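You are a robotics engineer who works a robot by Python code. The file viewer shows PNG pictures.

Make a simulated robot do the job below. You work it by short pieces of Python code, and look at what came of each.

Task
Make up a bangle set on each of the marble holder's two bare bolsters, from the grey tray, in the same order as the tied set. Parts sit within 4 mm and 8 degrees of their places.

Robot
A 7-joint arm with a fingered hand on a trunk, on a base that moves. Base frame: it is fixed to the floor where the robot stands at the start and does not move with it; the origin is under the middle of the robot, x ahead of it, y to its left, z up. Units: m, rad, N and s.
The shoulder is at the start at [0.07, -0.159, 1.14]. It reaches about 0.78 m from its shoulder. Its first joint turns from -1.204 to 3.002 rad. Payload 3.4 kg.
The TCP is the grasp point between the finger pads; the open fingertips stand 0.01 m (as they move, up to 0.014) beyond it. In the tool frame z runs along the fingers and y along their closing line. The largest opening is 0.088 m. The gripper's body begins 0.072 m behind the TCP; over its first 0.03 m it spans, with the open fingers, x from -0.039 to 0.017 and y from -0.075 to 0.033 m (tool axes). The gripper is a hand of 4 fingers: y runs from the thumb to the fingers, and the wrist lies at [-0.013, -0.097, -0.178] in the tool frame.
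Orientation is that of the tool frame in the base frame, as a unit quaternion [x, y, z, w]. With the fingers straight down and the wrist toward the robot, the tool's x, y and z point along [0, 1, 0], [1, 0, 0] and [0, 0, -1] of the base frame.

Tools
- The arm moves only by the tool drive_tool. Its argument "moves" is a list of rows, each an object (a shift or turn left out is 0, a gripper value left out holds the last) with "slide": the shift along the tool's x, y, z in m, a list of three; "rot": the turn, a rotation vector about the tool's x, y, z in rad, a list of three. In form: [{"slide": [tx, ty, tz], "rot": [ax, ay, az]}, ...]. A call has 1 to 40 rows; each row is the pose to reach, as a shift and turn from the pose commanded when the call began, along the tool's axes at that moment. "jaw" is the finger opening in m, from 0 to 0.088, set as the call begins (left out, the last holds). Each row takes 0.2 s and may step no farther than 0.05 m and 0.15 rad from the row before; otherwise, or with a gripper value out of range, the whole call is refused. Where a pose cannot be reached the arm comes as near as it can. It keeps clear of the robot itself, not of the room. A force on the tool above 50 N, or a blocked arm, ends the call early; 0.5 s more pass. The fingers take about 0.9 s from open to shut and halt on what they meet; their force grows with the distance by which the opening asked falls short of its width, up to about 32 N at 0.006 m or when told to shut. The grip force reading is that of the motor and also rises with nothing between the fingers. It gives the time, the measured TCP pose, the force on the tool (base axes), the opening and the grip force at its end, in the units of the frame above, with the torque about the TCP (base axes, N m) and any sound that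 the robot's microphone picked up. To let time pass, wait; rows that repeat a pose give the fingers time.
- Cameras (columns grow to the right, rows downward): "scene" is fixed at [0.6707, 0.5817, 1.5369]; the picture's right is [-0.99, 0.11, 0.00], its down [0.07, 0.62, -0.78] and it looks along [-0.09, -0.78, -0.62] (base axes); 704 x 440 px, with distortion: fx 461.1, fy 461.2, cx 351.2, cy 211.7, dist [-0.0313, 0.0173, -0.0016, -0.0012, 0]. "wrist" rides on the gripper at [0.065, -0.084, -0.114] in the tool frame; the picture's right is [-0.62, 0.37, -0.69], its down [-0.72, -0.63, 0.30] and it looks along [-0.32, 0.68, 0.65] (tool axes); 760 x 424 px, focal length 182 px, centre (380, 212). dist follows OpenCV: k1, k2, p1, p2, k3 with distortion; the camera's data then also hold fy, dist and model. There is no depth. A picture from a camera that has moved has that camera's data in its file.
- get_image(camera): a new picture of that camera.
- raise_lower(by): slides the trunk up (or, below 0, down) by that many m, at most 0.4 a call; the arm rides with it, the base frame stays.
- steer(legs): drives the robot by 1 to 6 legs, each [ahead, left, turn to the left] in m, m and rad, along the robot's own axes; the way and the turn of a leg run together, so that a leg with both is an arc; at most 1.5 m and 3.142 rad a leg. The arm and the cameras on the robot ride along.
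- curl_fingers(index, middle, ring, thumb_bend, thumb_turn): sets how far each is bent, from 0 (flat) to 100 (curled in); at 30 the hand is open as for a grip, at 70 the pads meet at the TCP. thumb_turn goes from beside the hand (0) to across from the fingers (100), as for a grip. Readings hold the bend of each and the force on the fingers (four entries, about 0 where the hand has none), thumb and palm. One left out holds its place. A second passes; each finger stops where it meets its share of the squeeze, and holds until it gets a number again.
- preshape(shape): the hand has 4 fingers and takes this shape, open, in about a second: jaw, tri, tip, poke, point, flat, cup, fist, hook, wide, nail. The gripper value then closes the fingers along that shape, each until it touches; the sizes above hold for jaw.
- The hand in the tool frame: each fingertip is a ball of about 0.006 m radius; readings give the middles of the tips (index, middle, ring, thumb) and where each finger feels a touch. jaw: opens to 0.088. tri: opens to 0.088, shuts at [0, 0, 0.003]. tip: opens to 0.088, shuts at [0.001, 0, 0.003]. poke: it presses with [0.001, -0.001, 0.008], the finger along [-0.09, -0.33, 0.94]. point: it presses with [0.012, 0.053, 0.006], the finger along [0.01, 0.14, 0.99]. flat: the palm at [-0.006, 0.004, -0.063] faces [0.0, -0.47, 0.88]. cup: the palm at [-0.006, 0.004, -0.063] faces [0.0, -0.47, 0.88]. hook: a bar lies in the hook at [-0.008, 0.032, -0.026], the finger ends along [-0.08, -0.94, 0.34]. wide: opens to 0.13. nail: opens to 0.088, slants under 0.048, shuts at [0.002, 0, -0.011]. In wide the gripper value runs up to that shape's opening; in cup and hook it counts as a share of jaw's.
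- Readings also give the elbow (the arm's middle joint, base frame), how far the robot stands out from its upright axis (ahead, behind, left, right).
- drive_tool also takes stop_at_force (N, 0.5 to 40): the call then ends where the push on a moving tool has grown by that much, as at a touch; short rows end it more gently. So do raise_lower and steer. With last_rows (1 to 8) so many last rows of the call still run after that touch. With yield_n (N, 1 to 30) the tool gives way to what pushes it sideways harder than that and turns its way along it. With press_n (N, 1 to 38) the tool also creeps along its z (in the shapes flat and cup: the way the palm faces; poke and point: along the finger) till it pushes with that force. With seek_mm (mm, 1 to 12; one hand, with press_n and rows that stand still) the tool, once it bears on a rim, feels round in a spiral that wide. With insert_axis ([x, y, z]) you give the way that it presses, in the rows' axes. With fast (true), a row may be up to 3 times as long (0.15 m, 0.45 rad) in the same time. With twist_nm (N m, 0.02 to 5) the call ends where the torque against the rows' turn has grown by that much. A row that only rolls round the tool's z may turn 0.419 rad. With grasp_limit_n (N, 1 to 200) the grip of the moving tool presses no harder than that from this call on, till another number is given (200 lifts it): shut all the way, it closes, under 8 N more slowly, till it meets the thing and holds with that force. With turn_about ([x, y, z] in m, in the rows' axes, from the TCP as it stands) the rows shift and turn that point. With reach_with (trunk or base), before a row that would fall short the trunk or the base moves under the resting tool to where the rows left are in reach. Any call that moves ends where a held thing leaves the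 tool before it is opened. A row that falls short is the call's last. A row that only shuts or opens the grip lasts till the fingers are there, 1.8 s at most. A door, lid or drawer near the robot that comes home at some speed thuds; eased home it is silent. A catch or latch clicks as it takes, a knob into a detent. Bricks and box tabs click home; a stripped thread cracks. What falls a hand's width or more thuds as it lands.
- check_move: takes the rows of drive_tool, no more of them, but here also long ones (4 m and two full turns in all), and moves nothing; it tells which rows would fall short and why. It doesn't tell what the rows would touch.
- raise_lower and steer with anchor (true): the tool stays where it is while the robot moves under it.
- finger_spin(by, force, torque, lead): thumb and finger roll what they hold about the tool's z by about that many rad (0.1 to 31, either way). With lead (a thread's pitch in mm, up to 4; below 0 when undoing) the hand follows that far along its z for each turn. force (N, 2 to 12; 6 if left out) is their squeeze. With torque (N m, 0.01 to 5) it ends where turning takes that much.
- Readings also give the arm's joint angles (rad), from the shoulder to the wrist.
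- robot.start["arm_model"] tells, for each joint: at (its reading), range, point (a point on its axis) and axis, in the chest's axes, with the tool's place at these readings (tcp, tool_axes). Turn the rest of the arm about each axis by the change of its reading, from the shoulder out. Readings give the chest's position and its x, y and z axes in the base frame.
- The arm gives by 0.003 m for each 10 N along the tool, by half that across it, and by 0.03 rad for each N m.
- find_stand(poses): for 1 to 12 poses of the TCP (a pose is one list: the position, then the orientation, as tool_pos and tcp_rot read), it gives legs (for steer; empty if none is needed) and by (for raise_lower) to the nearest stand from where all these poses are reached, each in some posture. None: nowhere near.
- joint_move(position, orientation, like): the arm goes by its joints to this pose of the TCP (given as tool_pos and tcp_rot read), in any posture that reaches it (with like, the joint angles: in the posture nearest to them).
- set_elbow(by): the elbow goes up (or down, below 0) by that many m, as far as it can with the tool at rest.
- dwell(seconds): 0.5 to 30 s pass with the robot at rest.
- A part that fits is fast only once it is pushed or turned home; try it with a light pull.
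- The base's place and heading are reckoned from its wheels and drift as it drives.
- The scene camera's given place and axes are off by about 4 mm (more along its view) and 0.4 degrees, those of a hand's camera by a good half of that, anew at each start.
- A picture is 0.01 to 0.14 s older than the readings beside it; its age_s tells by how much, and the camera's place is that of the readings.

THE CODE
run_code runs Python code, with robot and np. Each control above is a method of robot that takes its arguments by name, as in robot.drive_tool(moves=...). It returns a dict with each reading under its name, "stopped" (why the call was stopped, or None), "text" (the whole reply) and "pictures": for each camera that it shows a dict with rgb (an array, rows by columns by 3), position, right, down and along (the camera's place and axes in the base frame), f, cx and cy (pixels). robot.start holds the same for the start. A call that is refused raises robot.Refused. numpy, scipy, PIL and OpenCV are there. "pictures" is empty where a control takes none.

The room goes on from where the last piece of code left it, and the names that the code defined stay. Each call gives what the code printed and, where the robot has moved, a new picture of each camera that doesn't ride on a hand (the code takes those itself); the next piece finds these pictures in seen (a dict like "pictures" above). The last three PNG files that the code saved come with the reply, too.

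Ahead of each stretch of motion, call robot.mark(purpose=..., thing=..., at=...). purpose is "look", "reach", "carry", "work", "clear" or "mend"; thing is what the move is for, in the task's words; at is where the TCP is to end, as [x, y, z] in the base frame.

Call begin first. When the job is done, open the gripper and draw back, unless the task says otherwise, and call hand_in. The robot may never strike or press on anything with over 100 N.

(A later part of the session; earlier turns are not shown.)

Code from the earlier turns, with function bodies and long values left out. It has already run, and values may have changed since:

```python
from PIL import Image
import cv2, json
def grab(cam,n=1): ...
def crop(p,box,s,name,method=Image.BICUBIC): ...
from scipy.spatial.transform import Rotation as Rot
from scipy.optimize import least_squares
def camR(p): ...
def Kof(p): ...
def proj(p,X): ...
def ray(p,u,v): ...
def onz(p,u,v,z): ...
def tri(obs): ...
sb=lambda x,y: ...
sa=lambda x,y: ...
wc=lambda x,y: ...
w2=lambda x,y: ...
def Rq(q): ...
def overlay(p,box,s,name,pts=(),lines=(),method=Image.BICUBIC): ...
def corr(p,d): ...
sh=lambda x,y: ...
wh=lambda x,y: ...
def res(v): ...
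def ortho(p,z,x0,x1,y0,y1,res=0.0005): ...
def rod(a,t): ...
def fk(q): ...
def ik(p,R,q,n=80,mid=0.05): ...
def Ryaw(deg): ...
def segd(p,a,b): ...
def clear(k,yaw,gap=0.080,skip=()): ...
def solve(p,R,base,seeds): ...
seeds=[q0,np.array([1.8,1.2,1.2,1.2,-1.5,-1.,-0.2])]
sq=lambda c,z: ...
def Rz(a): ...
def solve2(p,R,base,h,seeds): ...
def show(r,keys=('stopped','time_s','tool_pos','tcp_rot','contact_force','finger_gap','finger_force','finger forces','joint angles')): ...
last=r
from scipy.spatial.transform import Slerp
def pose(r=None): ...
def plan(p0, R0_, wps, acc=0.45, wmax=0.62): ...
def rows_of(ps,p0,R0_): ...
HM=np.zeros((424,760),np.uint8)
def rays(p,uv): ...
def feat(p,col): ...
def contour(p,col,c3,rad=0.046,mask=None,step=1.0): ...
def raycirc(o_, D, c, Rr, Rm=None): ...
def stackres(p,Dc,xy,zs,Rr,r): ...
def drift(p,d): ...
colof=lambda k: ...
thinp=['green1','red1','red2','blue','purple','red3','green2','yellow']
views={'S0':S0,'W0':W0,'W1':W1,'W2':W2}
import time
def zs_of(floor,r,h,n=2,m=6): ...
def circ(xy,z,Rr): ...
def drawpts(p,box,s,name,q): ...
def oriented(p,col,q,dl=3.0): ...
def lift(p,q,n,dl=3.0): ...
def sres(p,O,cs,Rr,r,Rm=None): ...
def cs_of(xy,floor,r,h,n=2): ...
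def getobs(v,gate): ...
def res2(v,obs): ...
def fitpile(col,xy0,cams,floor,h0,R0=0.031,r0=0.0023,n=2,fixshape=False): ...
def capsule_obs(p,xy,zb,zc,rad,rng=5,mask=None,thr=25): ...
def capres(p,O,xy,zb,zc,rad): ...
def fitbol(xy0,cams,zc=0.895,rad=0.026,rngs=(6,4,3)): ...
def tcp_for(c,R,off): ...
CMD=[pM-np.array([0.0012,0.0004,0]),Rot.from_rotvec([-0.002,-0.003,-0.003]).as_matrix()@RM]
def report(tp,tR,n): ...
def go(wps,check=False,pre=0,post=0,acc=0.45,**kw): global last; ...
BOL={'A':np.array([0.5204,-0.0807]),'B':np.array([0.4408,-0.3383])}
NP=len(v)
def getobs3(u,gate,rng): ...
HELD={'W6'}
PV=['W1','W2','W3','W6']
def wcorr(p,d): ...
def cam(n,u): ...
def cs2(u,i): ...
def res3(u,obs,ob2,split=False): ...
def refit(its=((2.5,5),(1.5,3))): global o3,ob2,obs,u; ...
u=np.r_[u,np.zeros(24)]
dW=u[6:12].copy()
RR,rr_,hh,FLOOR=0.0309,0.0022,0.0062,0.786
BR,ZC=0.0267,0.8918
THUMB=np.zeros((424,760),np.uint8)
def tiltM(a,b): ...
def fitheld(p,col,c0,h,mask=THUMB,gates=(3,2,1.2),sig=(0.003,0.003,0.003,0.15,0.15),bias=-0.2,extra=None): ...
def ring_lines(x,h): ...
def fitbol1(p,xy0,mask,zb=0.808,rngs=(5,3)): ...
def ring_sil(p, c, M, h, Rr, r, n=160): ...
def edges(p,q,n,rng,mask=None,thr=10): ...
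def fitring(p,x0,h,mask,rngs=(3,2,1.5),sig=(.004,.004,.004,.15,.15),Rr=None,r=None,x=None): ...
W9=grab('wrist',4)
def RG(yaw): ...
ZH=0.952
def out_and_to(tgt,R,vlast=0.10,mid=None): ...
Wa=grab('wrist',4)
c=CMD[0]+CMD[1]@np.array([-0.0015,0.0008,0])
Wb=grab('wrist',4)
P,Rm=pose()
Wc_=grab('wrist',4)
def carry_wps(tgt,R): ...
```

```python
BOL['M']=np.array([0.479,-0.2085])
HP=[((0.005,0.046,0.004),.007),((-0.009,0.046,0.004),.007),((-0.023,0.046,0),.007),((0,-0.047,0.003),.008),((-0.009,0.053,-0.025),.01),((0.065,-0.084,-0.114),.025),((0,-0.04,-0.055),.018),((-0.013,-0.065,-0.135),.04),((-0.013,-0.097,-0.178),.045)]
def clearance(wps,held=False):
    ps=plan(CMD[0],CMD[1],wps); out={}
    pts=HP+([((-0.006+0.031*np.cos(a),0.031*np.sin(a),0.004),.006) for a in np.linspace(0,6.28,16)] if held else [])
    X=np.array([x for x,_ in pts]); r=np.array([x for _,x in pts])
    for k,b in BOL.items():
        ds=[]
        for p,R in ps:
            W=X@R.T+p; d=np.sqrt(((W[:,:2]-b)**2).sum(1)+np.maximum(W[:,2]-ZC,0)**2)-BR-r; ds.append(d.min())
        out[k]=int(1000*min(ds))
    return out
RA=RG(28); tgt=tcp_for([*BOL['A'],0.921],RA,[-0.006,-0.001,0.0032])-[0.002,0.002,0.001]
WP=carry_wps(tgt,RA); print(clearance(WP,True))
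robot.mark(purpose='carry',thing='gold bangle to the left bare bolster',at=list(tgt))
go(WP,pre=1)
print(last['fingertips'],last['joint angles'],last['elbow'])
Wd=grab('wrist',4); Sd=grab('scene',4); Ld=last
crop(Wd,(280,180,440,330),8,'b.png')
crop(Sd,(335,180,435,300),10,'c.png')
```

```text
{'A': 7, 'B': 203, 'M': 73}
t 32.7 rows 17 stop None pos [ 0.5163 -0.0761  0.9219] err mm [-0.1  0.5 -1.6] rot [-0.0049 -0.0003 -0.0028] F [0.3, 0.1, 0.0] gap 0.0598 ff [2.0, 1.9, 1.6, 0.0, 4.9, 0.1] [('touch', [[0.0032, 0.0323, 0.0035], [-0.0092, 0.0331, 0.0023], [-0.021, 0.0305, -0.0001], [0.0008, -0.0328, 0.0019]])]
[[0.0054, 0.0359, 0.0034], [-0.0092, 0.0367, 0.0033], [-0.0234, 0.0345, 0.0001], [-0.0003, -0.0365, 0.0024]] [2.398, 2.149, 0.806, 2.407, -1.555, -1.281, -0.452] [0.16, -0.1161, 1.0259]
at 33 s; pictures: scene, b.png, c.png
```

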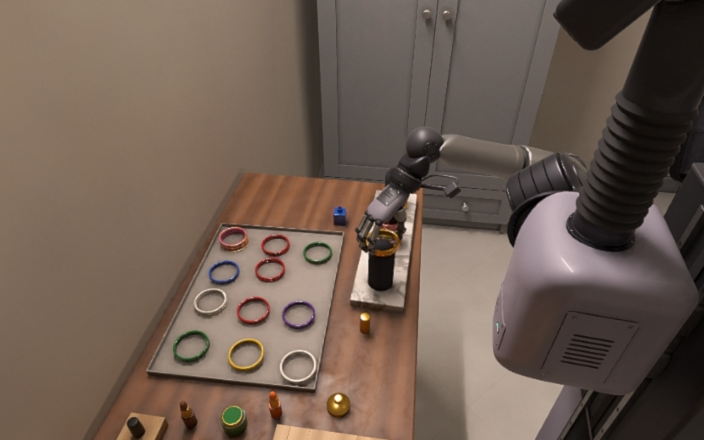

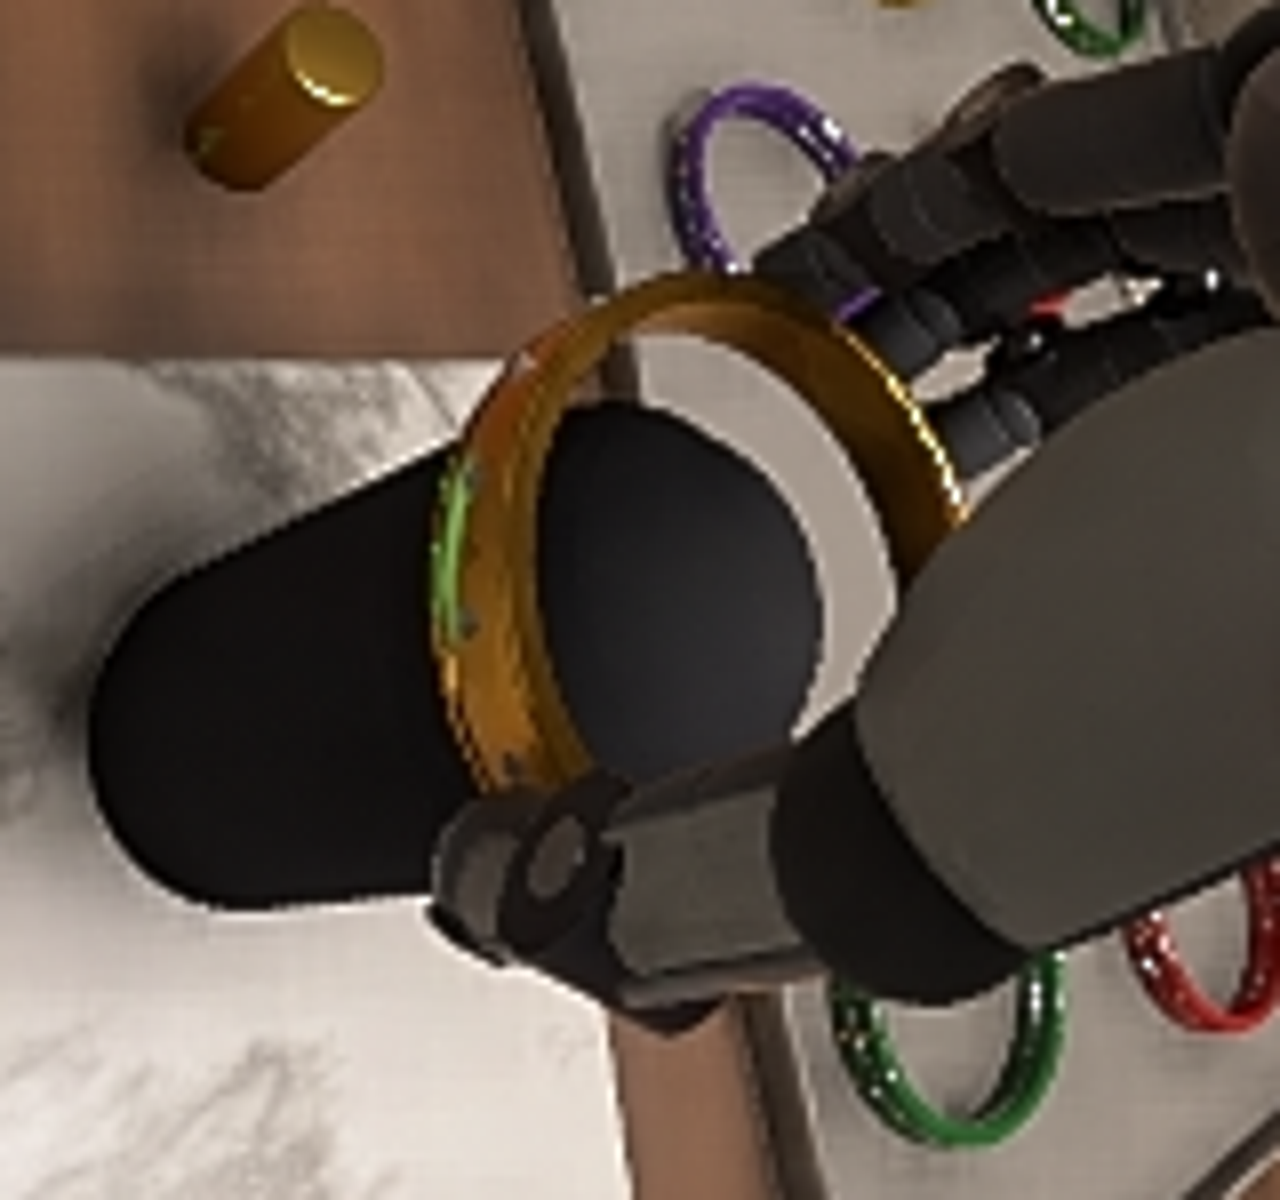

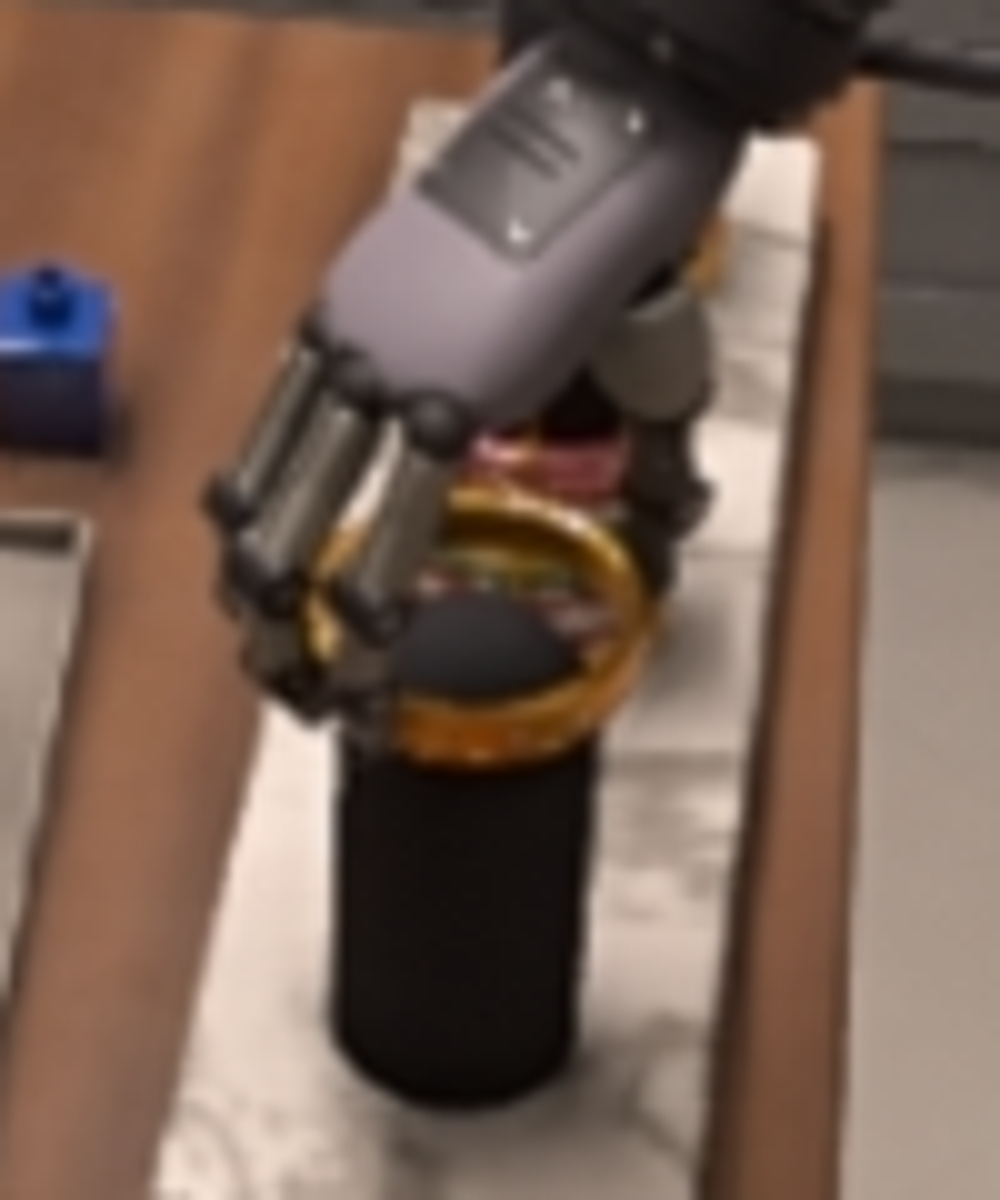

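```python
FLOOR=0.785
def ringmask(p,x,h):
    m=np.zeros((424,760),np.uint8); q,n,_=ring_sil(p,x[:3],tiltM(*x[3:]),h,RR,rr_+.0005,400)
    M=tiltM(*x[3:])
    for s in np.linspace(-1,1,5):
        th=np.linspace(0,2*np.pi,100); c=x[:3]+(np.c_[np.cos(th),np.sin(th),0*th]*RR+[0,0,s*h/2])@M.T
        cv2.polylines(m,[proj(p,c).round().astype(np.int32)],True,1,13)
    return m
def touchcentre(L):
    T=np.array([t for t in L.get('touch',[]) if t])
    if len(T)<2: return None
    o_=least_squares(lambda c:np.r_[(np.linalg.norm(T[:,:2]-c,axis=1)-0.0333)/.0005,(c-[-0.006,0])/.003],[-0.006,0.]); return o_.x
def align(k,h,zt,name='a.png',W=None):
    W=W or grab('wrist',3); p=corr(W,dW); P,Rm=pose(); wide=h>0.008
    tc=touchcentre(last); c0=P+Rm@[-0.007,tc[1]-0.001 if tc is not None else 0,zt]
    x,Q,med,fr=fitring(p,np.r_[c0,0,0],h,THUMB,rngs=(3.5,2.5,1.5),sig=(.003,.003,.0005,.08,.08),Rr=.0312 if wide else None,r=.0025 if wide else None)
    xb,nb,Qb=fitbol1(p,BOL[k],HM|ringmask(p,x,h),zb=TOP[k]+0.02)
    print('ring',x,'tool',Rm.T@(x[:3]-P),'touch c',tc,'fit',round(med,2),round(fr,2),'| bolster',xb,nb,'| bolster-ring mm',((xb[:2]-x[:2])*1000).round(1))
    overlay(p,(280,180,440,330),7,name,lines=ring_lines(x,h)+[circ(xb[:2],xb[2],BR)],pts=[np.array([p['position']+ray(p,*q) for q in np.vstack([Q[::3],Qb])])])
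    return x,xb
TOP={'A':0.805,'B':0.8165}
x,xb=align('A',0.0115,0.0037,W=Wd)
```

```text
ring [ 0.5206 -0.0813  0.9183  0.0167  0.003 ] tool [-0.0068  0.0013  0.0034] touch c [-0.0063  0.0001] fit 0.23 0.77 | bolster [ 0.519 -0.081  0.893] 38 | bolster-ring mm [-1.6  0.3]
at 33 s; pictures: a.png
```

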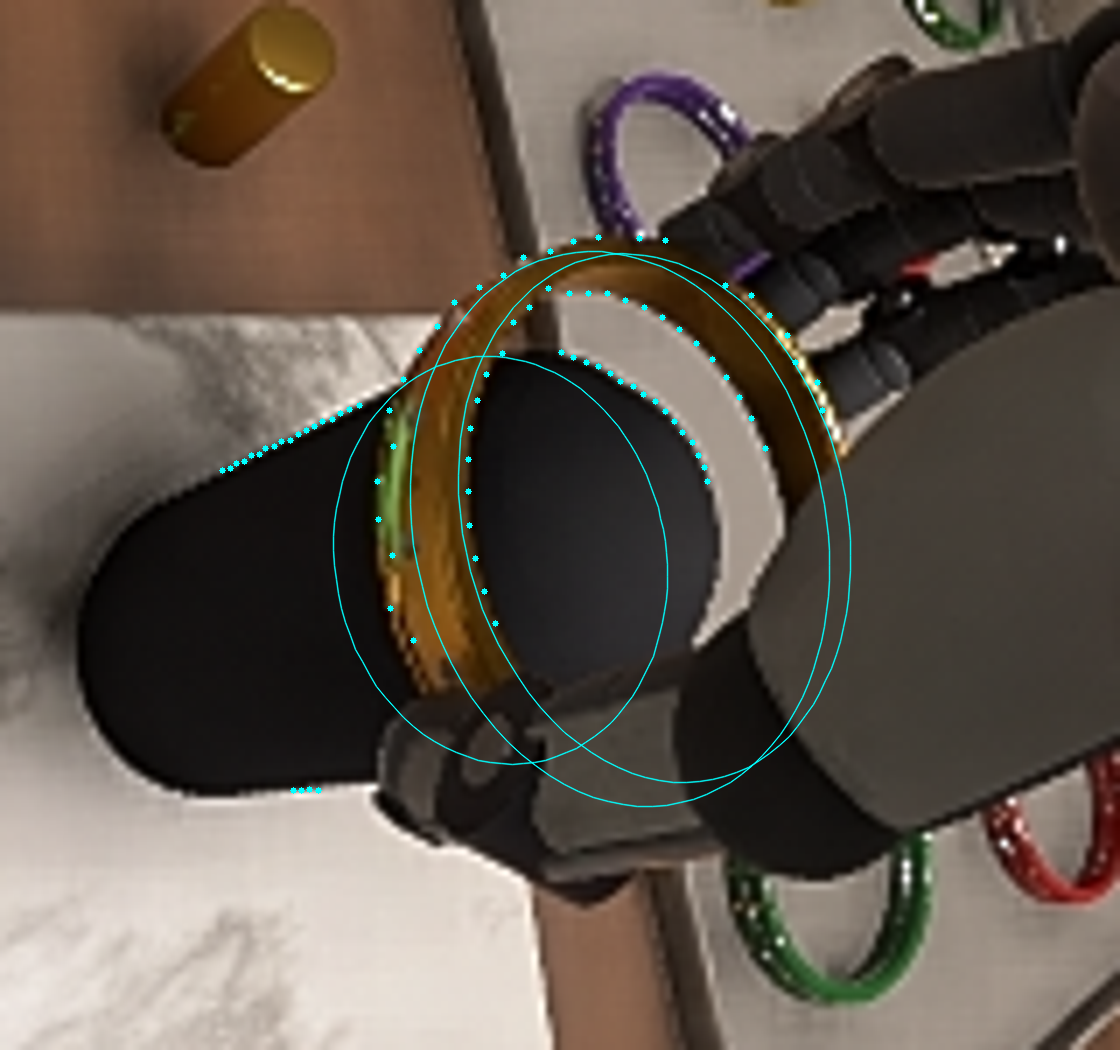

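```python
c=CMD[0]+[-0.0005,0.0003,0]; zend=0.860-(pose()[0][2]-CMD[0][2])
robot.mark(purpose='carry',thing='gold bangle onto the left bare bolster',at=[*pose()[0][:2],0.860])
go([([*c[:2],0.91],CMD[1],0.025,0.004),([*c[:2],zend],CMD[1],0.025,0)],stop_at_force=2.5)
We=grab('wrist',3); Se=grab('scene',3)
crop(We,(280,180,440,330),6,'a.png'); crop(Se,(335,180,435,300),8,'b.png')
if not last['stopped'] and max(last['finger forces'])>1:
    robot.mark(purpose='clear',thing='gold bangle on the left bolster',at=list(pose()[0]))
    go([],pre=1,jaw=0.080)
    Wf=grab('wrist',3); crop(Wf,(280,180,440,330),6,'c.png')
print(CMD[0])
```

```text
t 35.8 rows 13 stop None pos [ 0.5168 -0.0756  0.8598] err mm [ 0.9  0.7 -1.8] rot [-0.0049 -0.0003 -0.0028] F [-0.2, 0.6, -1.1] gap 0.0598 ff [2.0, 1.9, 1.6, 0.1, 4.9, 0.0] [('touch', [[0.0027, 0.0317, 0.0027], [-0.0093, 0.0328, 0.003], [-0.0213, 0.0311, 0.0004], [0.001, -0.0329, 0.002]])]
t 36.9 rows 1 stop None pos [ 0.5173 -0.0756  0.8602] err mm [ 1.4  0.7 -1.4] rot [-0.0049 -0.0003 -0.0028] F [0.1, -0.2, -0.7] gap 0.0785 ff [0.0, 0.0, 0.0, 0.0, 0.0, 0.1] [('mean force', [-0.03, 0.15, -0.11])]
[ 0.5159 -0.0763  0.8616]
at 37 s; pictures: scene, a.png, b.png, c.png
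```

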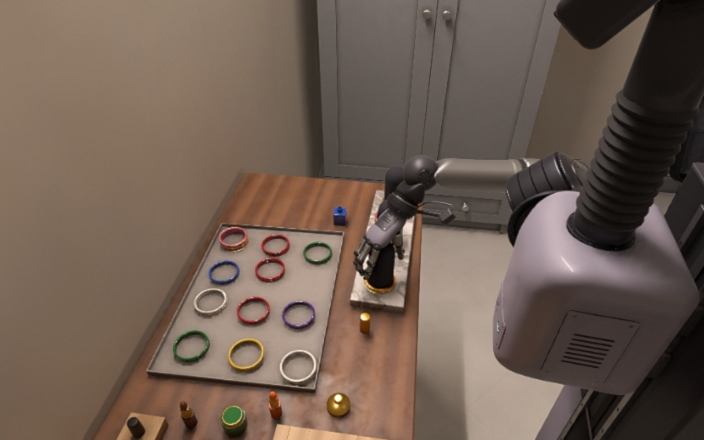

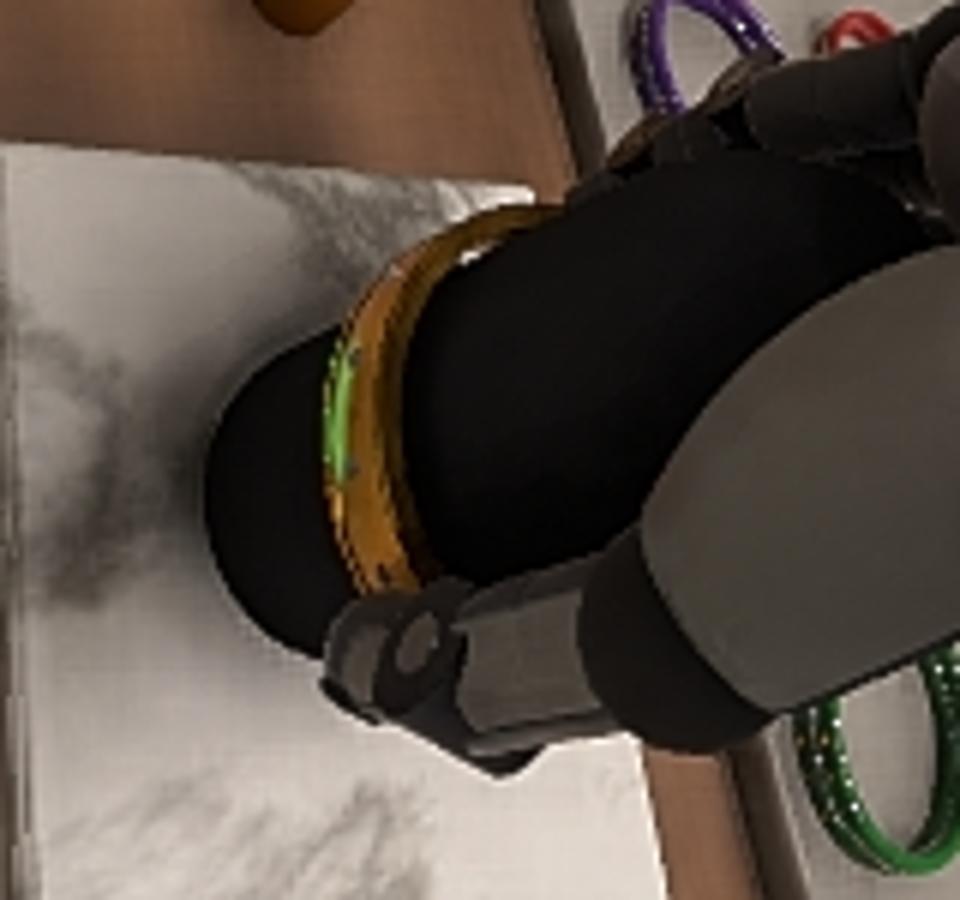

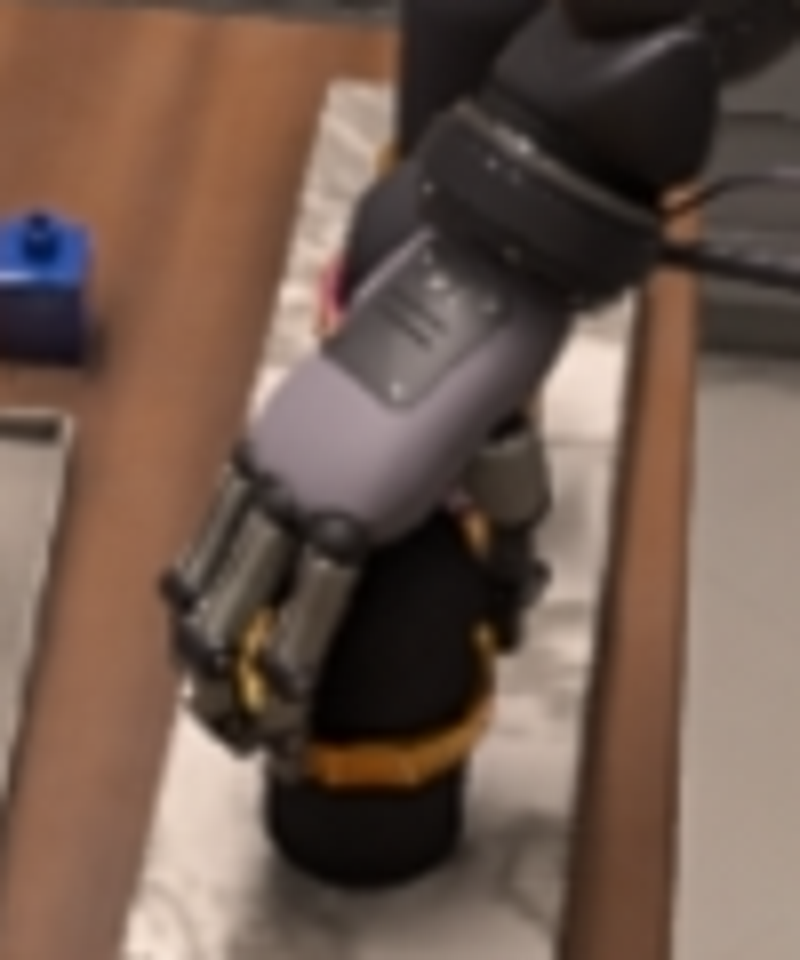

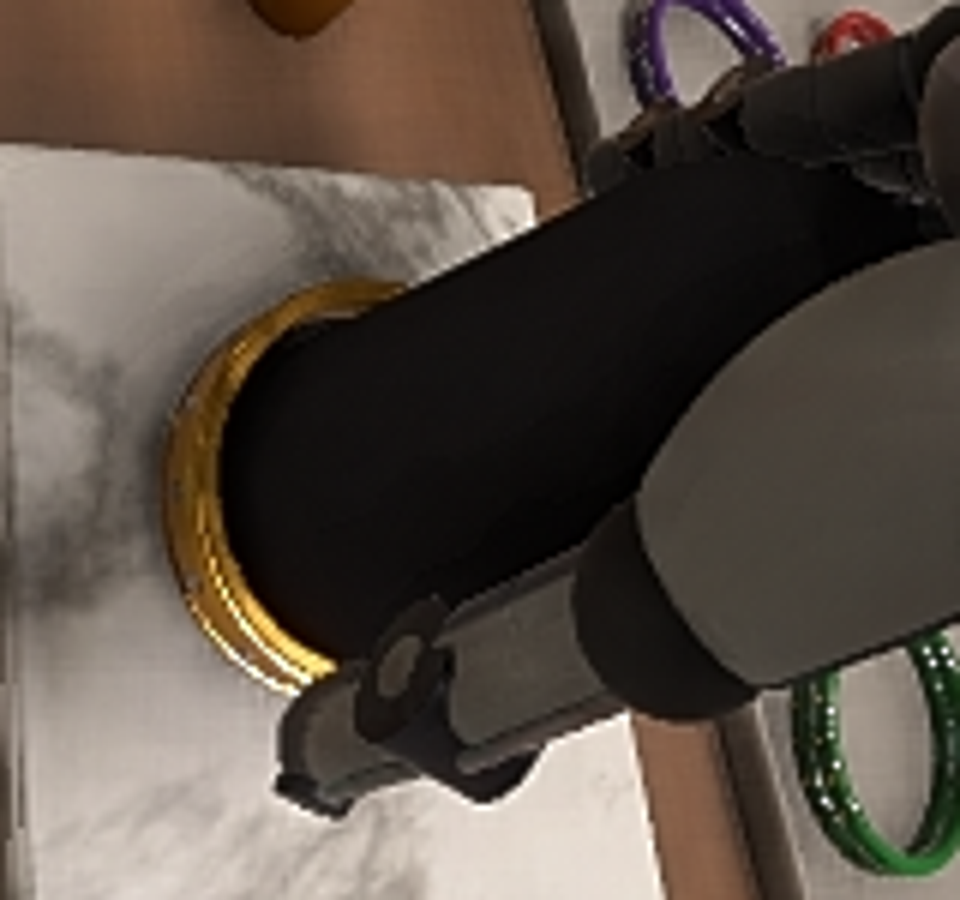

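```python
views.update(Wa=Wa,Wb=Wb,Wd=Wd,Wf=Wf,W9=W9); HELD|={'Wa','Wb','Wd','Wf','W9','W3'}
PV+=['Wa','Wb','Wd','Wf','W9']; u=np.r_[u,np.zeros(30)]
BIG=np.zeros((424,760),np.uint8); cv2.fillPoly(BIG,[np.array([[300,250],[325,215],[365,200],[440,190],[440,320],[320,320]])],1)
_go3=getobs3
def getobs3(u,gate,rng):
    obs,ob2=_go3(u,gate,rng)
    return obs,[o_ for o_ in ob2 if o_[0] not in('Wf','W9','Wa','Wb')]
t0=time.time(); refit(((2,3),(1.5,3))); print(time.time()-t0)
```

```text
251.7656829300027 5773
S [ 0.0047  0.      0.0015 -0.0037  0.0036  0.0001] W [0.0006 0.0008 0.0044 0.001  0.0039 0.0009] drift [-0.0052 -0.0052 -0.0095] floor,R,r,h [0.7858 0.0309 0.0022 0.0061] bias [-0.4469 -0.2642]
bol [ 0.52   -0.0811  0.4803 -0.2103  0.4383 -0.3376  0.8916  0.0267]
green1 [ 0.6458 -0.201 ] [ 0.0005 -0.0002]
red1 [ 0.7423 -0.2394] [0.0011 0.    ]
red2 [ 0.7542 -0.1594] [-0.0001 -0.0008]
blue [ 0.8563 -0.1649] [0.0005 0.0012]
purple [ 0.6959 -0.0266] [0.0001 0.001 ]
red3 [ 0.7871 -0.0486] [0.    0.001]
green2 [0.9009 0.0234] [-0.0001  0.0013]
yellow [0.7963 0.0559] [-0.001   0.0004]
[[-0.0007  0.0002  0.0001  0.0018  0.0029  0.0005]
 [-0.0006 -0.0008 -0.0012 -0.0007 -0.001  -0.    ]
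 [-0.0004  0.0005  0.0002 -0.0004 -0.0007  0.0009]
 [ 0.0008  0.0002  0.0001 -0.0001  0.0004  0.0002]
 [-0.0006  0.0004  0.0005  0.0001  0.0008  0.0002]
 [ 0.0004 -0.0005 -0.0001  0.0001  0.0012 -0.0017]
 [ 0.0006  0.0002 -0.0013 -0.0005  0.0004  0.0002]
 [ 0.0006 -0.0005 -0.0004 -0.0015 -0.     -0.0008]
 [-0.0001  0.0003 -0.0002  0.0005  0.0004  0.0008]]
{'S0': 0.42, 'W0': 0.39, 'W1': 0.37, 'W2': 0.36, 'W3': 0.39, 'W6': 0.39, 'Wa': 0.38, 'Wb': 0.36, 'Wd': 0.43, 'Wf': 0.43, 'W9': 0.41}
44.65320682525635
at 37 s; pictures: none, as the robot has not moved
```

```python
dW=u[6:12].copy(); FLOOR=u[15]; hh=0.0061; ZC=u[NP+6]
PILE={k:u[21+2*i:23+2*i].copy() for i,k in enumerate(thinp)}; DTOP={k:u[NP+8+2*i:NP+10+2*i].copy() for i,k in enumerate(thinp)}
for k,xy0,h,ns in [('white1',[0.8765,-0.0815],2*hh,['W1','W2','W3','Wa','Wb','S0']),('white2',[0.7025,0.094],2*hh,['W1','S0','Wd','Wf']),('pink',[0.842,-0.268],0.023,['W2','W3','W6','Wa','W9','S0'])]:
    xs=[]
    for n in ns:
        p=cam(n,u)
        try:
            x,Q,med,fr=fitring(p,[*xy0,FLOOR+h/2,0,0],h,HM if n[0]=='W' else None,rngs=(3,2,1.5) if n[0]=='W' else (2,1.5),sig=(.004,.004,.0001,.001,.001)); print(k,n,x[:2],len(Q),round(med,2),round(fr,2)); xs.append(x[:2])
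        except Exception as e: print(k,n,e)
    PILE[k]=np.median(xs,0); DTOP[k]=np.zeros(2)
Sx=cam('S0',u)
TC=[onz(Sx,*sb(*q),0.7955)[:2] for q in [(1222,132),(490,82),(43,965),(1053,1075)]]
print(PILE,TC)
def ortho2(p,z,c,half,res=0.0002): return ortho(p,z,c[0]-half,c[0]+half,c[1]-half,c[1]+half,res)
Image.fromarray(np.hstack([ortho2(cam('Wd',u),0.796,PILE['white2'],0.065)[:650,:650],ortho2(cam('Wf',u),0.796,PILE['white2'],0.065)[:650,:650]])).save('a.png')
Image.fromarray(Wd['rgb']).resize((1520,848),Image.BICUBIC).save('b.png')
```

```text
white1 W1 [ 0.8772 -0.0817] 291 0.25 0.89
white1 W2 [ 0.8754 -0.0818] 295 0.35 0.78
white1 W3 [ 0.8751 -0.0819] 282 0.4 0.84
white1 Wa [ 0.8752 -0.0819] 281 0.39 0.8
white1 Wb [ 0.8752 -0.0818] 254 0.36 0.83
white1 S0 [ 0.8764 -0.0827] 269 0.12 0.74
white2 W1 [0.7009 0.0932] 256 0.12 0.87
white2 S0 [0.7017 0.0932] 227 0.08 0.81
white2 Wd [0.7016 0.0938] 281 0.13 0.9
white2 Wf [0.7016 0.0941] 269 0.14 0.85
pink W2 [ 0.8407 -0.2678] 250 0.52 0.55
pink W3 [ 0.8405 -0.2673] 188 0.72 0.47
pink W6 [ 0.8394 -0.2689] 257 0.5 0.65
pink Wa [ 0.8407 -0.2677] 160 0.44 0.58
pink W9 [ 0.8399 -0.2676] 111 0.46 0.65
pink S0 [ 0.8414 -0.2675] 265 0.22 0.85
{'green1': array([ 0.6458, -0.201 ]), 'red1': array([ 0.7423, -0.2394]), 'red2': array([ 0.7542, -0.1594]), 'blue': array([ 0.8563, -0.1649]), 'purple': array([ 0.6959, -0.0266]), 'red3': array([ 0.7871, -0.0486]), 'green2': array([0.9009, 0.0234]), 'yellow': array([0.7963, 0.0559]), 'white1': array([ 0.8753, -0.0818]), 'white2': array([0.7016, 0.0935]), 'pink': array([ 0.8406, -0.2676])} [array([ 0.5779, -0.2621]), array([ 0.8751, -0.3306]), array([0.9721, 0.0711]), array([0.6735, 0.1436])]
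at 37 s; pictures: a.png, b.png
```

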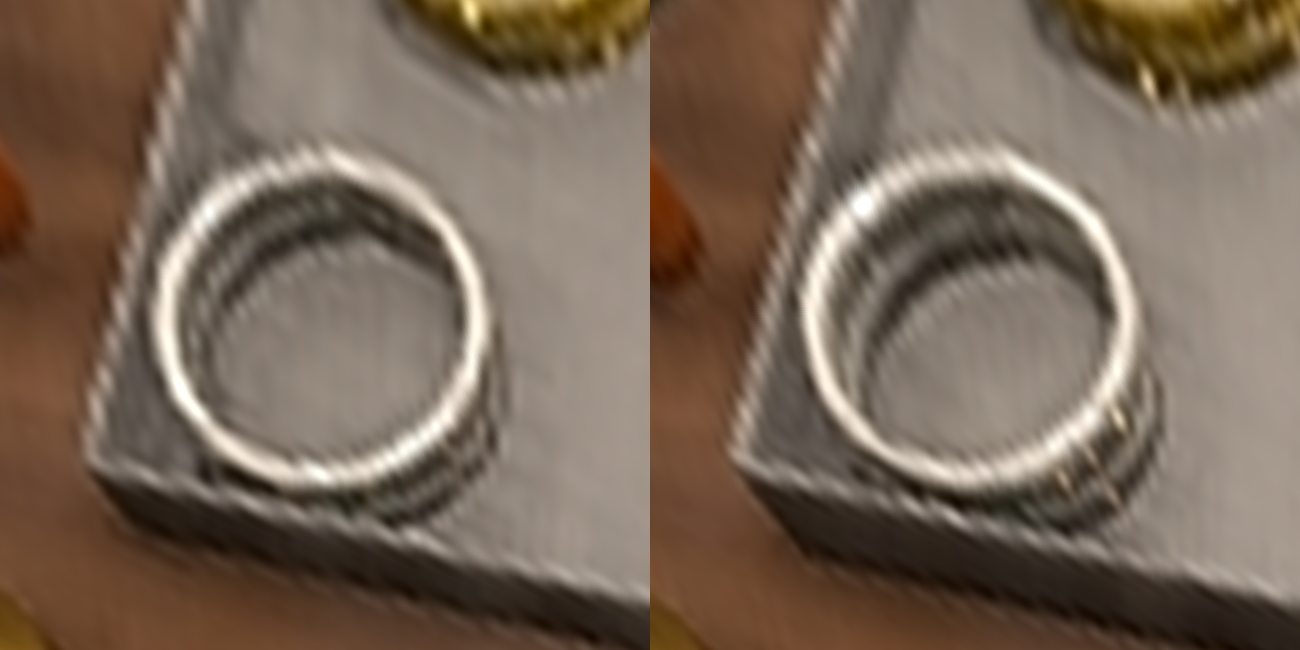

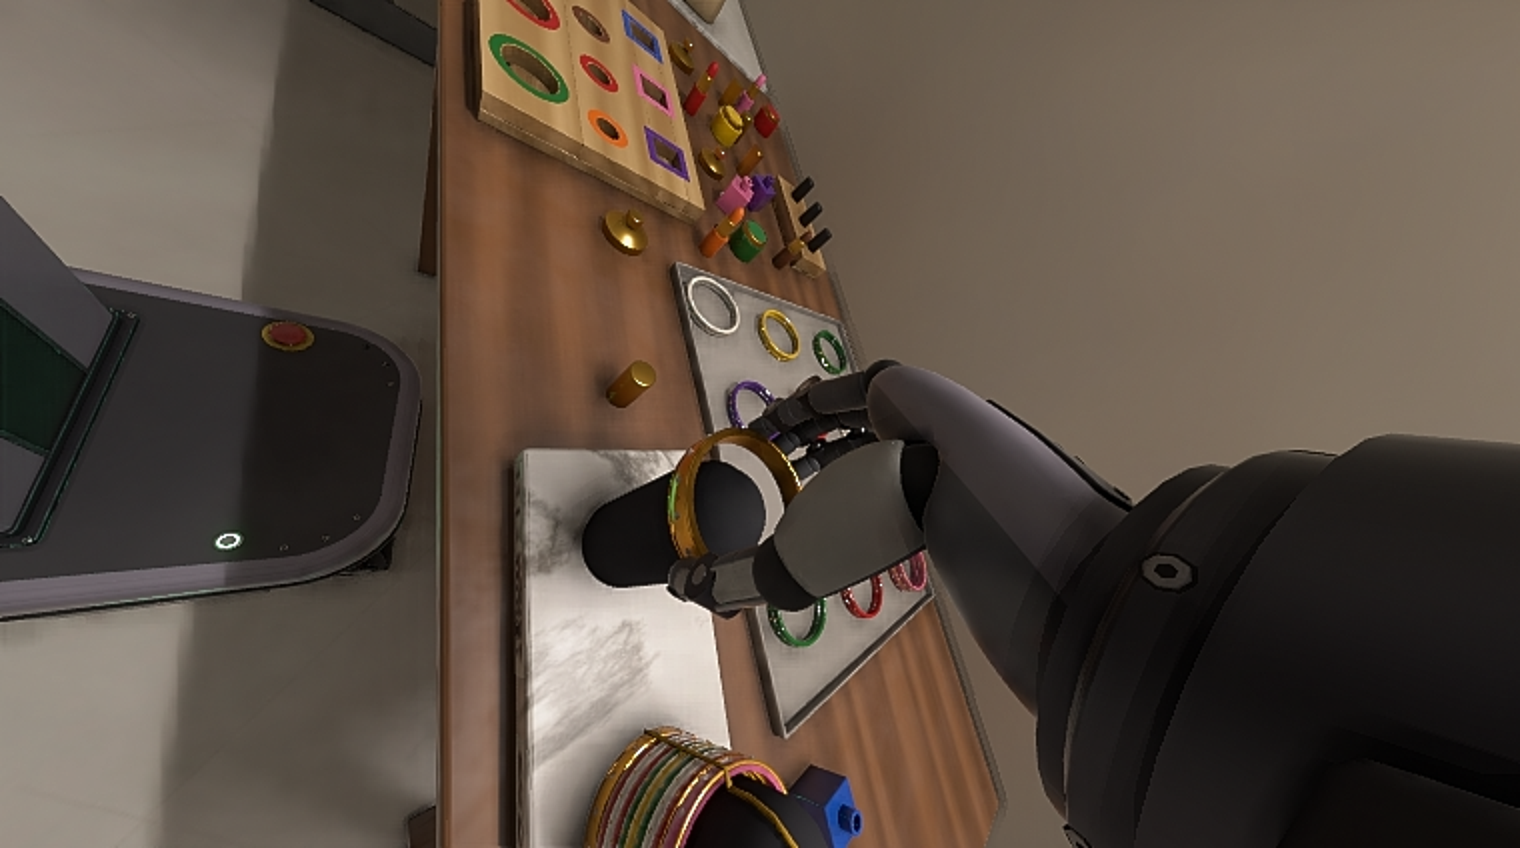

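```python
COUNT={k:2 for k in PILE}; COUNT['gold']=0
HT=lambda k:0.0115 if k=='pink' else hh
def pilecs(k):
    n=COUNT[k]; xy=PILE[k]; d=DTOP[k]
    return [[*(xy-d/2),FLOOR+rr_],[*(xy+d/2 if n==2 else xy-d/2),FLOOR+n*hh-rr_]]
def localize(W,skip=()):
    p0=corr(W,dW); P=pose()[0]; x=np.zeros(6)
    def pc(x):
        q=wcorr(p0,x); q['position']=Rot.from_rotvec(x[3:]).as_matrix()@(p0['position']-P)+P+x[:3]; return q
    ks=[k for k in thinp if COUNT[k]>0 and k not in skip]; Os={}
    for k in ks:
        q=contour(p0,colof(k),[*PILE[k],0.79],mask=HM,step=1.5)
        if len(q)>10: Os[k]=oriented(p0,colof(k),q,2.0)
    for g in (4,2,1.2):
        p=pc(x); ob={k:O[np.abs(sres(p,O,pilecs(k),RR,rr_)+.26)<g] for k,O in Os.items()}; ob={k:O for k,O in ob.items() if len(O)>8}
        def f(x):
            p=pc(x); e=np.concatenate([sres(p,O,pilecs(k),RR,rr_)+.26 for k,O in ob.items()]+[[0]])/.5
            return np.r_[np.sign(e)*np.sqrt(2*(np.sqrt(1+e*e)-1))*.4,x/[.0012,.0012,.001,.0015,.0015,.0015]]
        oo=least_squares(f,x,x_scale=.001); x=oo.x
    return x,pc(x),{k:len(O) for k,O in ob.items()}
def room(k,yaw,gap=0.080,off=(-0.0065,0.0005)):
    R=Ryaw(yaw); h=gap/2+0.006; out=[]
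    for t in [(0.005,h),(-0.009,h),(-0.0235,h),(0.0,-h-.001)]:
        p=PILE[k]+(R@[t[0]-off[0],t[1]-off[1],0])[:2]
        out.append(min([np.linalg.norm(p-PILE[j])-0.0335-0.006 for j in PILE if j!=k and COUNT[j]>0]+[segd(p,TC[i],TC[(i+1)%4])-0.0015-0.006 for i in range(4)]))
    return (np.array(out)*1000).round().astype(int)
OFF=np.array([-0.0065,0.0005,0.0031])
def gripz(k):
    n=COUNT[k]; h=HT(k); return max(FLOOR+(n-.5)*h+(0.0004 if h<.008 else 0),FLOOR+0.0056)
def topxy(k): return PILE[k]+(DTOP[k]/2 if COUNT[k]==2 else -DTOP[k]/2)
BIAS=np.array([0.0018,0.001,-0.0003])
def approach(k,yaw,jaw=None,off=None,up=0.008,name='a.png'):
    global G
    R=RG(yaw); off=OFF if off is None else np.array(off); T=tcp_for([*topxy(k),gripz(k)],R,off); G=dict(k=k,R=R,T=T,off=off,h=HT(k))
    WP=out_and_to(T+[0,0,up]-BIAS,R,0.07); print('room',room(k,yaw,jaw or .08,off[:2]),'clear',clearance(WP))
    robot.mark(purpose='reach',thing=colof(k)+' bangle on the grey tray',at=[float(a) for a in T])
    go(WP,**({'jaw':jaw} if jaw else {})); measure(name)
def measure(name='a.png'):
    k=G['k']; W=grab('wrist',3); x,p,ob=localize(W,skip=(k,) if COUNT[k]==1 else ()); P,Rm=pose(); H=COUNT[k]*HT(k); wide=HT(k)>.008
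    xr,Q,med,fr=fitring(p,[*(PILE[k] if COUNT[k]==2 else topxy(k)),FLOOR+H/2,0,0],H,HM,rngs=(4,2.5,1.5),sig=(.004,.004,.0001,.002,.002),Rr=.0312 if wide else None,r=.0025 if wide else None)
    xy=xr[:2]+(DTOP[k]/2 if COUNT[k]==2 else 0)
    G['d']=tcp_for([*xy,gripz(k)],G['R'],G['off'])-(P+x[:3]); G['W']=W; G['loc']=x
    print('loc mm',(x[:3]*1000).round(1),x[3:].round(4),ob,'| ring-map mm',((xy-topxy(k))*1000).round(1),round(med,2),round(fr,2),'| move mm',(G['d']*1000).round(1))
    overlay(p,(280,180,440,330),7,name,lines=[circ(xy,FLOOR+H,RR),circ(xy,FLOOR+H-HT(k)/2,RR+rr_)],pts=[np.array(last['fingertips'])@Rm.T+P+x[:3]])
for y in (20,28,35,42): print(y,room('red3',y))
approach('red3',33)
```

```text
20 [38 25 12 15]
28 [38 31 17 21]
35 [33 36 22 26]
42 [28 41 27 32]
room [34 35 20 24] clear {'A': 10, 'B': 176, 'M': 72}
t 40.7 rows 14 stop None pos [ 0.7847 -0.0429  0.8047] err mm [ 3.3  1.1 -2.3] rot [-0.0018 -0.0063  0.0003] F [0.2, -0.3, 0.9] gap 0.0785 ff [0.0, 0.0, 0.0, 0.0, 0.0, 0.0] []
loc mm [-0.   0.6  1. ] [-0.0027 -0.0012  0.0001] {'red2': 158, 'blue': 190, 'purple': 508, 'red3': 133, 'green2': 74, 'yellow': 203} | ring-map mm [-0.6  0.3] 0.22 0.8 | move mm [-2.1 -0.4 -7. ]
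at 41 s; pictures: scene, a.png
```

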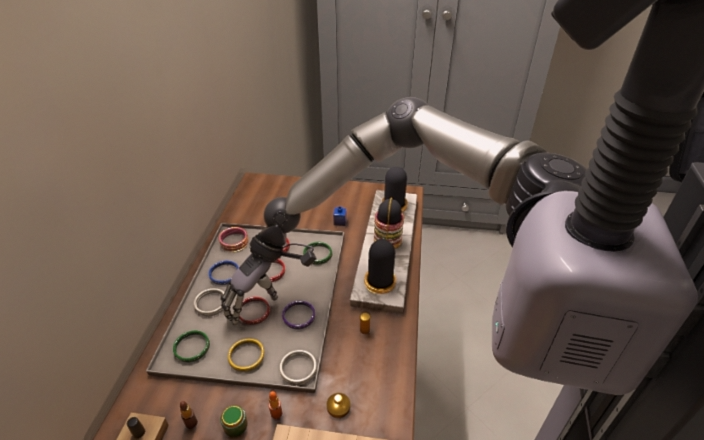

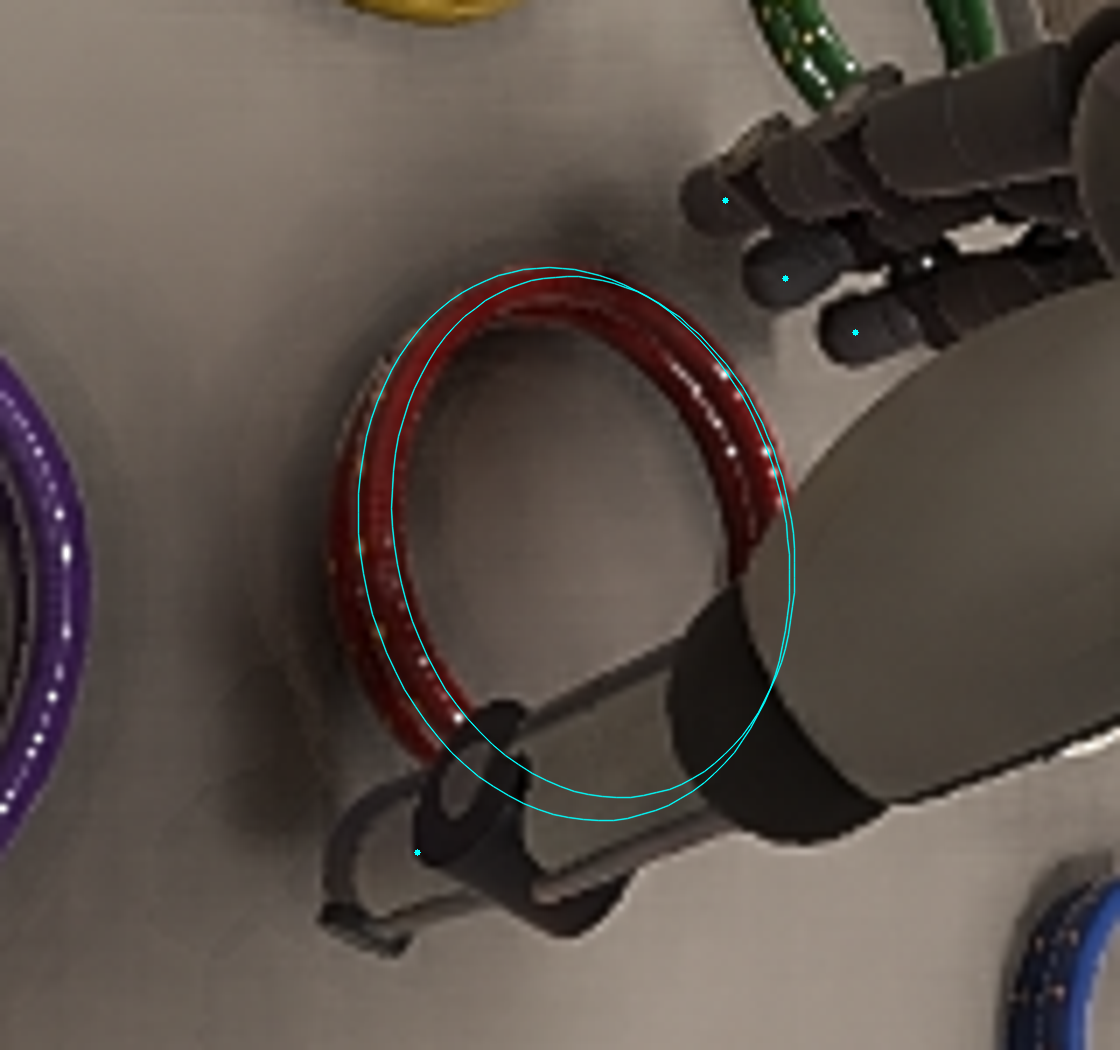

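```python
def grip(name='b.png',force=5):
    go([(CMD[0]+G['d'],CMD[1],0.025,0)])
    go([],pre=1,jaw=0.0,grasp_limit_n=force)
    P,Rm=pose(); h=G['h']; k=G['k']
    G['zt']=float((P[2]+G['loc'][2])-(FLOOR+(COUNT[k]-.5)*h))+0.0003
    print('ring z in tool',round(G['zt'],4),'touch centre',touchcentre(last),last['fingertips'])
    G['Wg']=grab('wrist',3); crop(G['Wg'],(300,190,430,320),8,name)
grip()
```

```text
t 41.6 rows 2 stop None pos [ 0.7818 -0.0453  0.7992] err mm [ 2.6 -0.9 -0.9] rot [-0.0045 -0.007  -0.0006] F [-0.2, 0.0, 0.3] gap 0.0785 ff [0.0, 0.0, 0.0, 0.0, 0.0, 0.1] []
t 43.1 rows 1 stop None pos [ 0.7817 -0.045   0.7991] err mm [ 2.5 -0.6 -1. ] rot [-0.0036 -0.0053  0.0004] F [-1.4, -1.0, -0.1] gap 0.0621 ff [2.2, 1.7, 1.1, 0.0, 4.9, 0.1] [('mean force', [0.02, -0.06, -0.08]), ('touch', [[0.004, 0.031, 0.0039], [-0.0091, 0.034, 0.003], [-0.0221, 0.03, 0.0029], [-0.002, -0.0321, 0.0027]])]
ring z in tool 0.0054 touch centre [-0.0079  0.0003] [[0.0049, 0.0346, 0.0023], [-0.009, 0.0386, 0.0026], [-0.0227, 0.0341, 0.0008], [-0.0004, -0.0371, 0.003]]
at 43 s; pictures: scene, b.png
```

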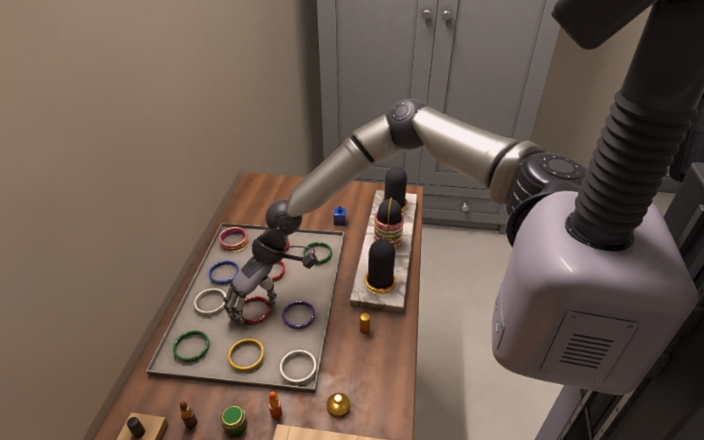

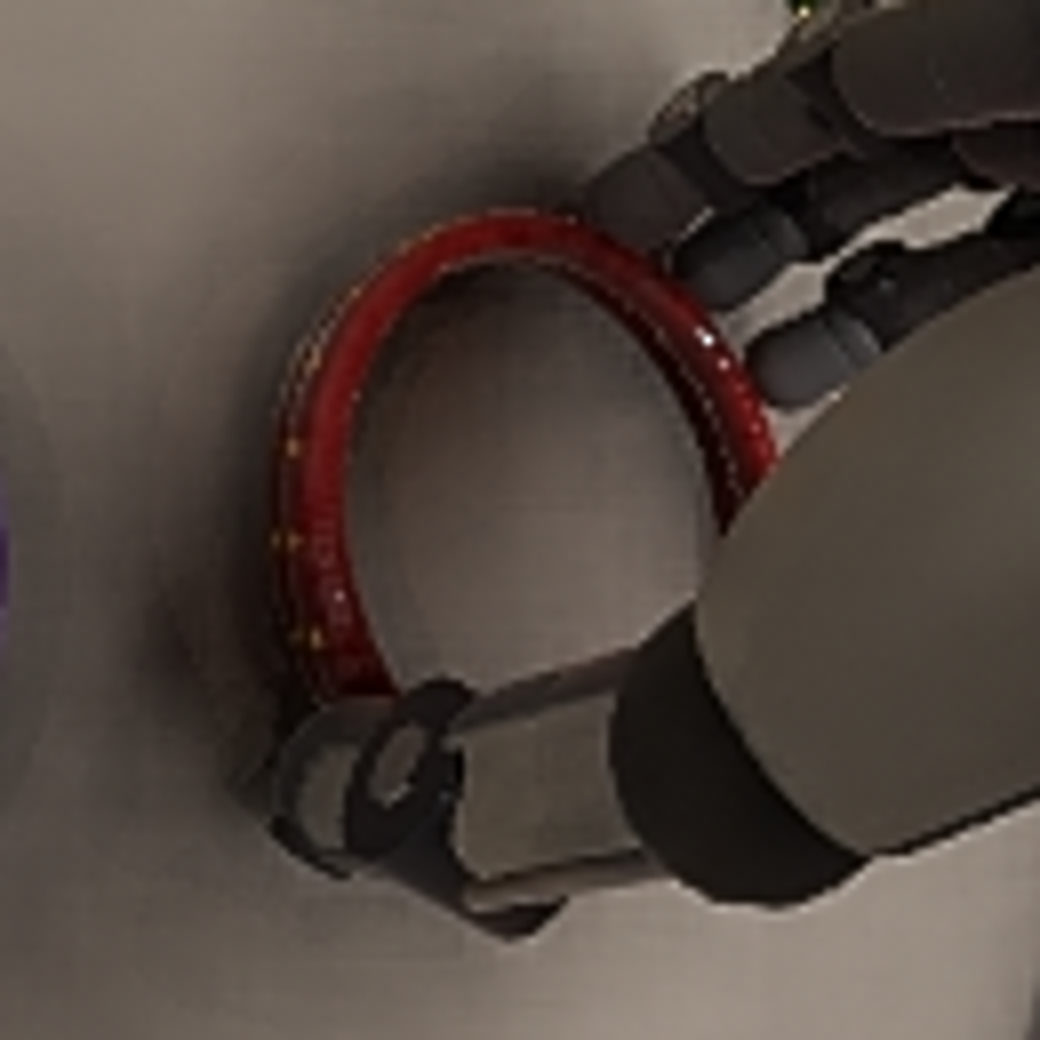

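```python
RBOL={'A':RG(28),'B':RG(-30)}
CB={'A':CMD[0][:2]*0,'B':None}
CB['A']=np.array([0.5159,-0.0763])+(RG(28)@[-0.0065,0.0005,0.003])[:2]      # commanded place of the ring's centre that fitted
CB['B']=np.array([0.4379,-0.3323])+(Ryaw(-35)@[-0.0065,0.002,0.003])[:2]
BZ={'A':-0.0016,'B':0.0015}
def carry(b,name='a.png'):
    k=G['k']; tc=touchcentre(last); R=RBOL[b]; G['b']=b
    tgt=tcp_for([*CB[b],0.0],R,[(tc[0]-0.0065)/2,tc[1]+.0003,0.003]); tgt[2]=0.921-BZ[b]
    WP=carry_wps(tgt,R); print('clear',clearance(WP,True))
    robot.mark(purpose='carry',thing=colof(k)+' bangle to the '+{'A':'left','B':'right'}[b]+' bolster',at=[float(tgt[0]),float(tgt[1]),0.86])
    go(WP); COUNT[k]-=1
    G['Wh']=grab('wrist',3); G['x'],G['xb']=align(b,G['h'],G['zt'],name,W=G['Wh'])
TOP['A']=0.8165
carry('A')
crop(grab('scene',3),(160,190,430,390),5,'b.png')
```

```text
clear {'A': 6, 'B': 203, 'M': 73}
t 46.2 rows 12 stop None pos [ 0.5164 -0.0753  0.9229] err mm [0.9 0.4 0.3] rot [ 0.0003 -0.0035  0.0015] F [0.3, -1.0, 0.7] gap 0.06 ff [2.1, 1.9, 0.3, 0.0, 4.1, 0.1] [('touch', [[0.0033, 0.0311, 0.0026], [-0.0099, 0.0338, 0.0038], None, [-0.0016, -0.0326, 0.0025]])]
ring [ 0.5177 -0.0824  0.9173  0.1258  0.0639] tool [-0.0071 -0.0023  0.0053] touch c [-0.0084  0.0002] fit 0.24 0.82 | bolster [ 0.5189 -0.0808  0.8919] 35 | bolster-ring mm [1.2 1.6]
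at 46 s; pictures: scene, a.png, b.png
```

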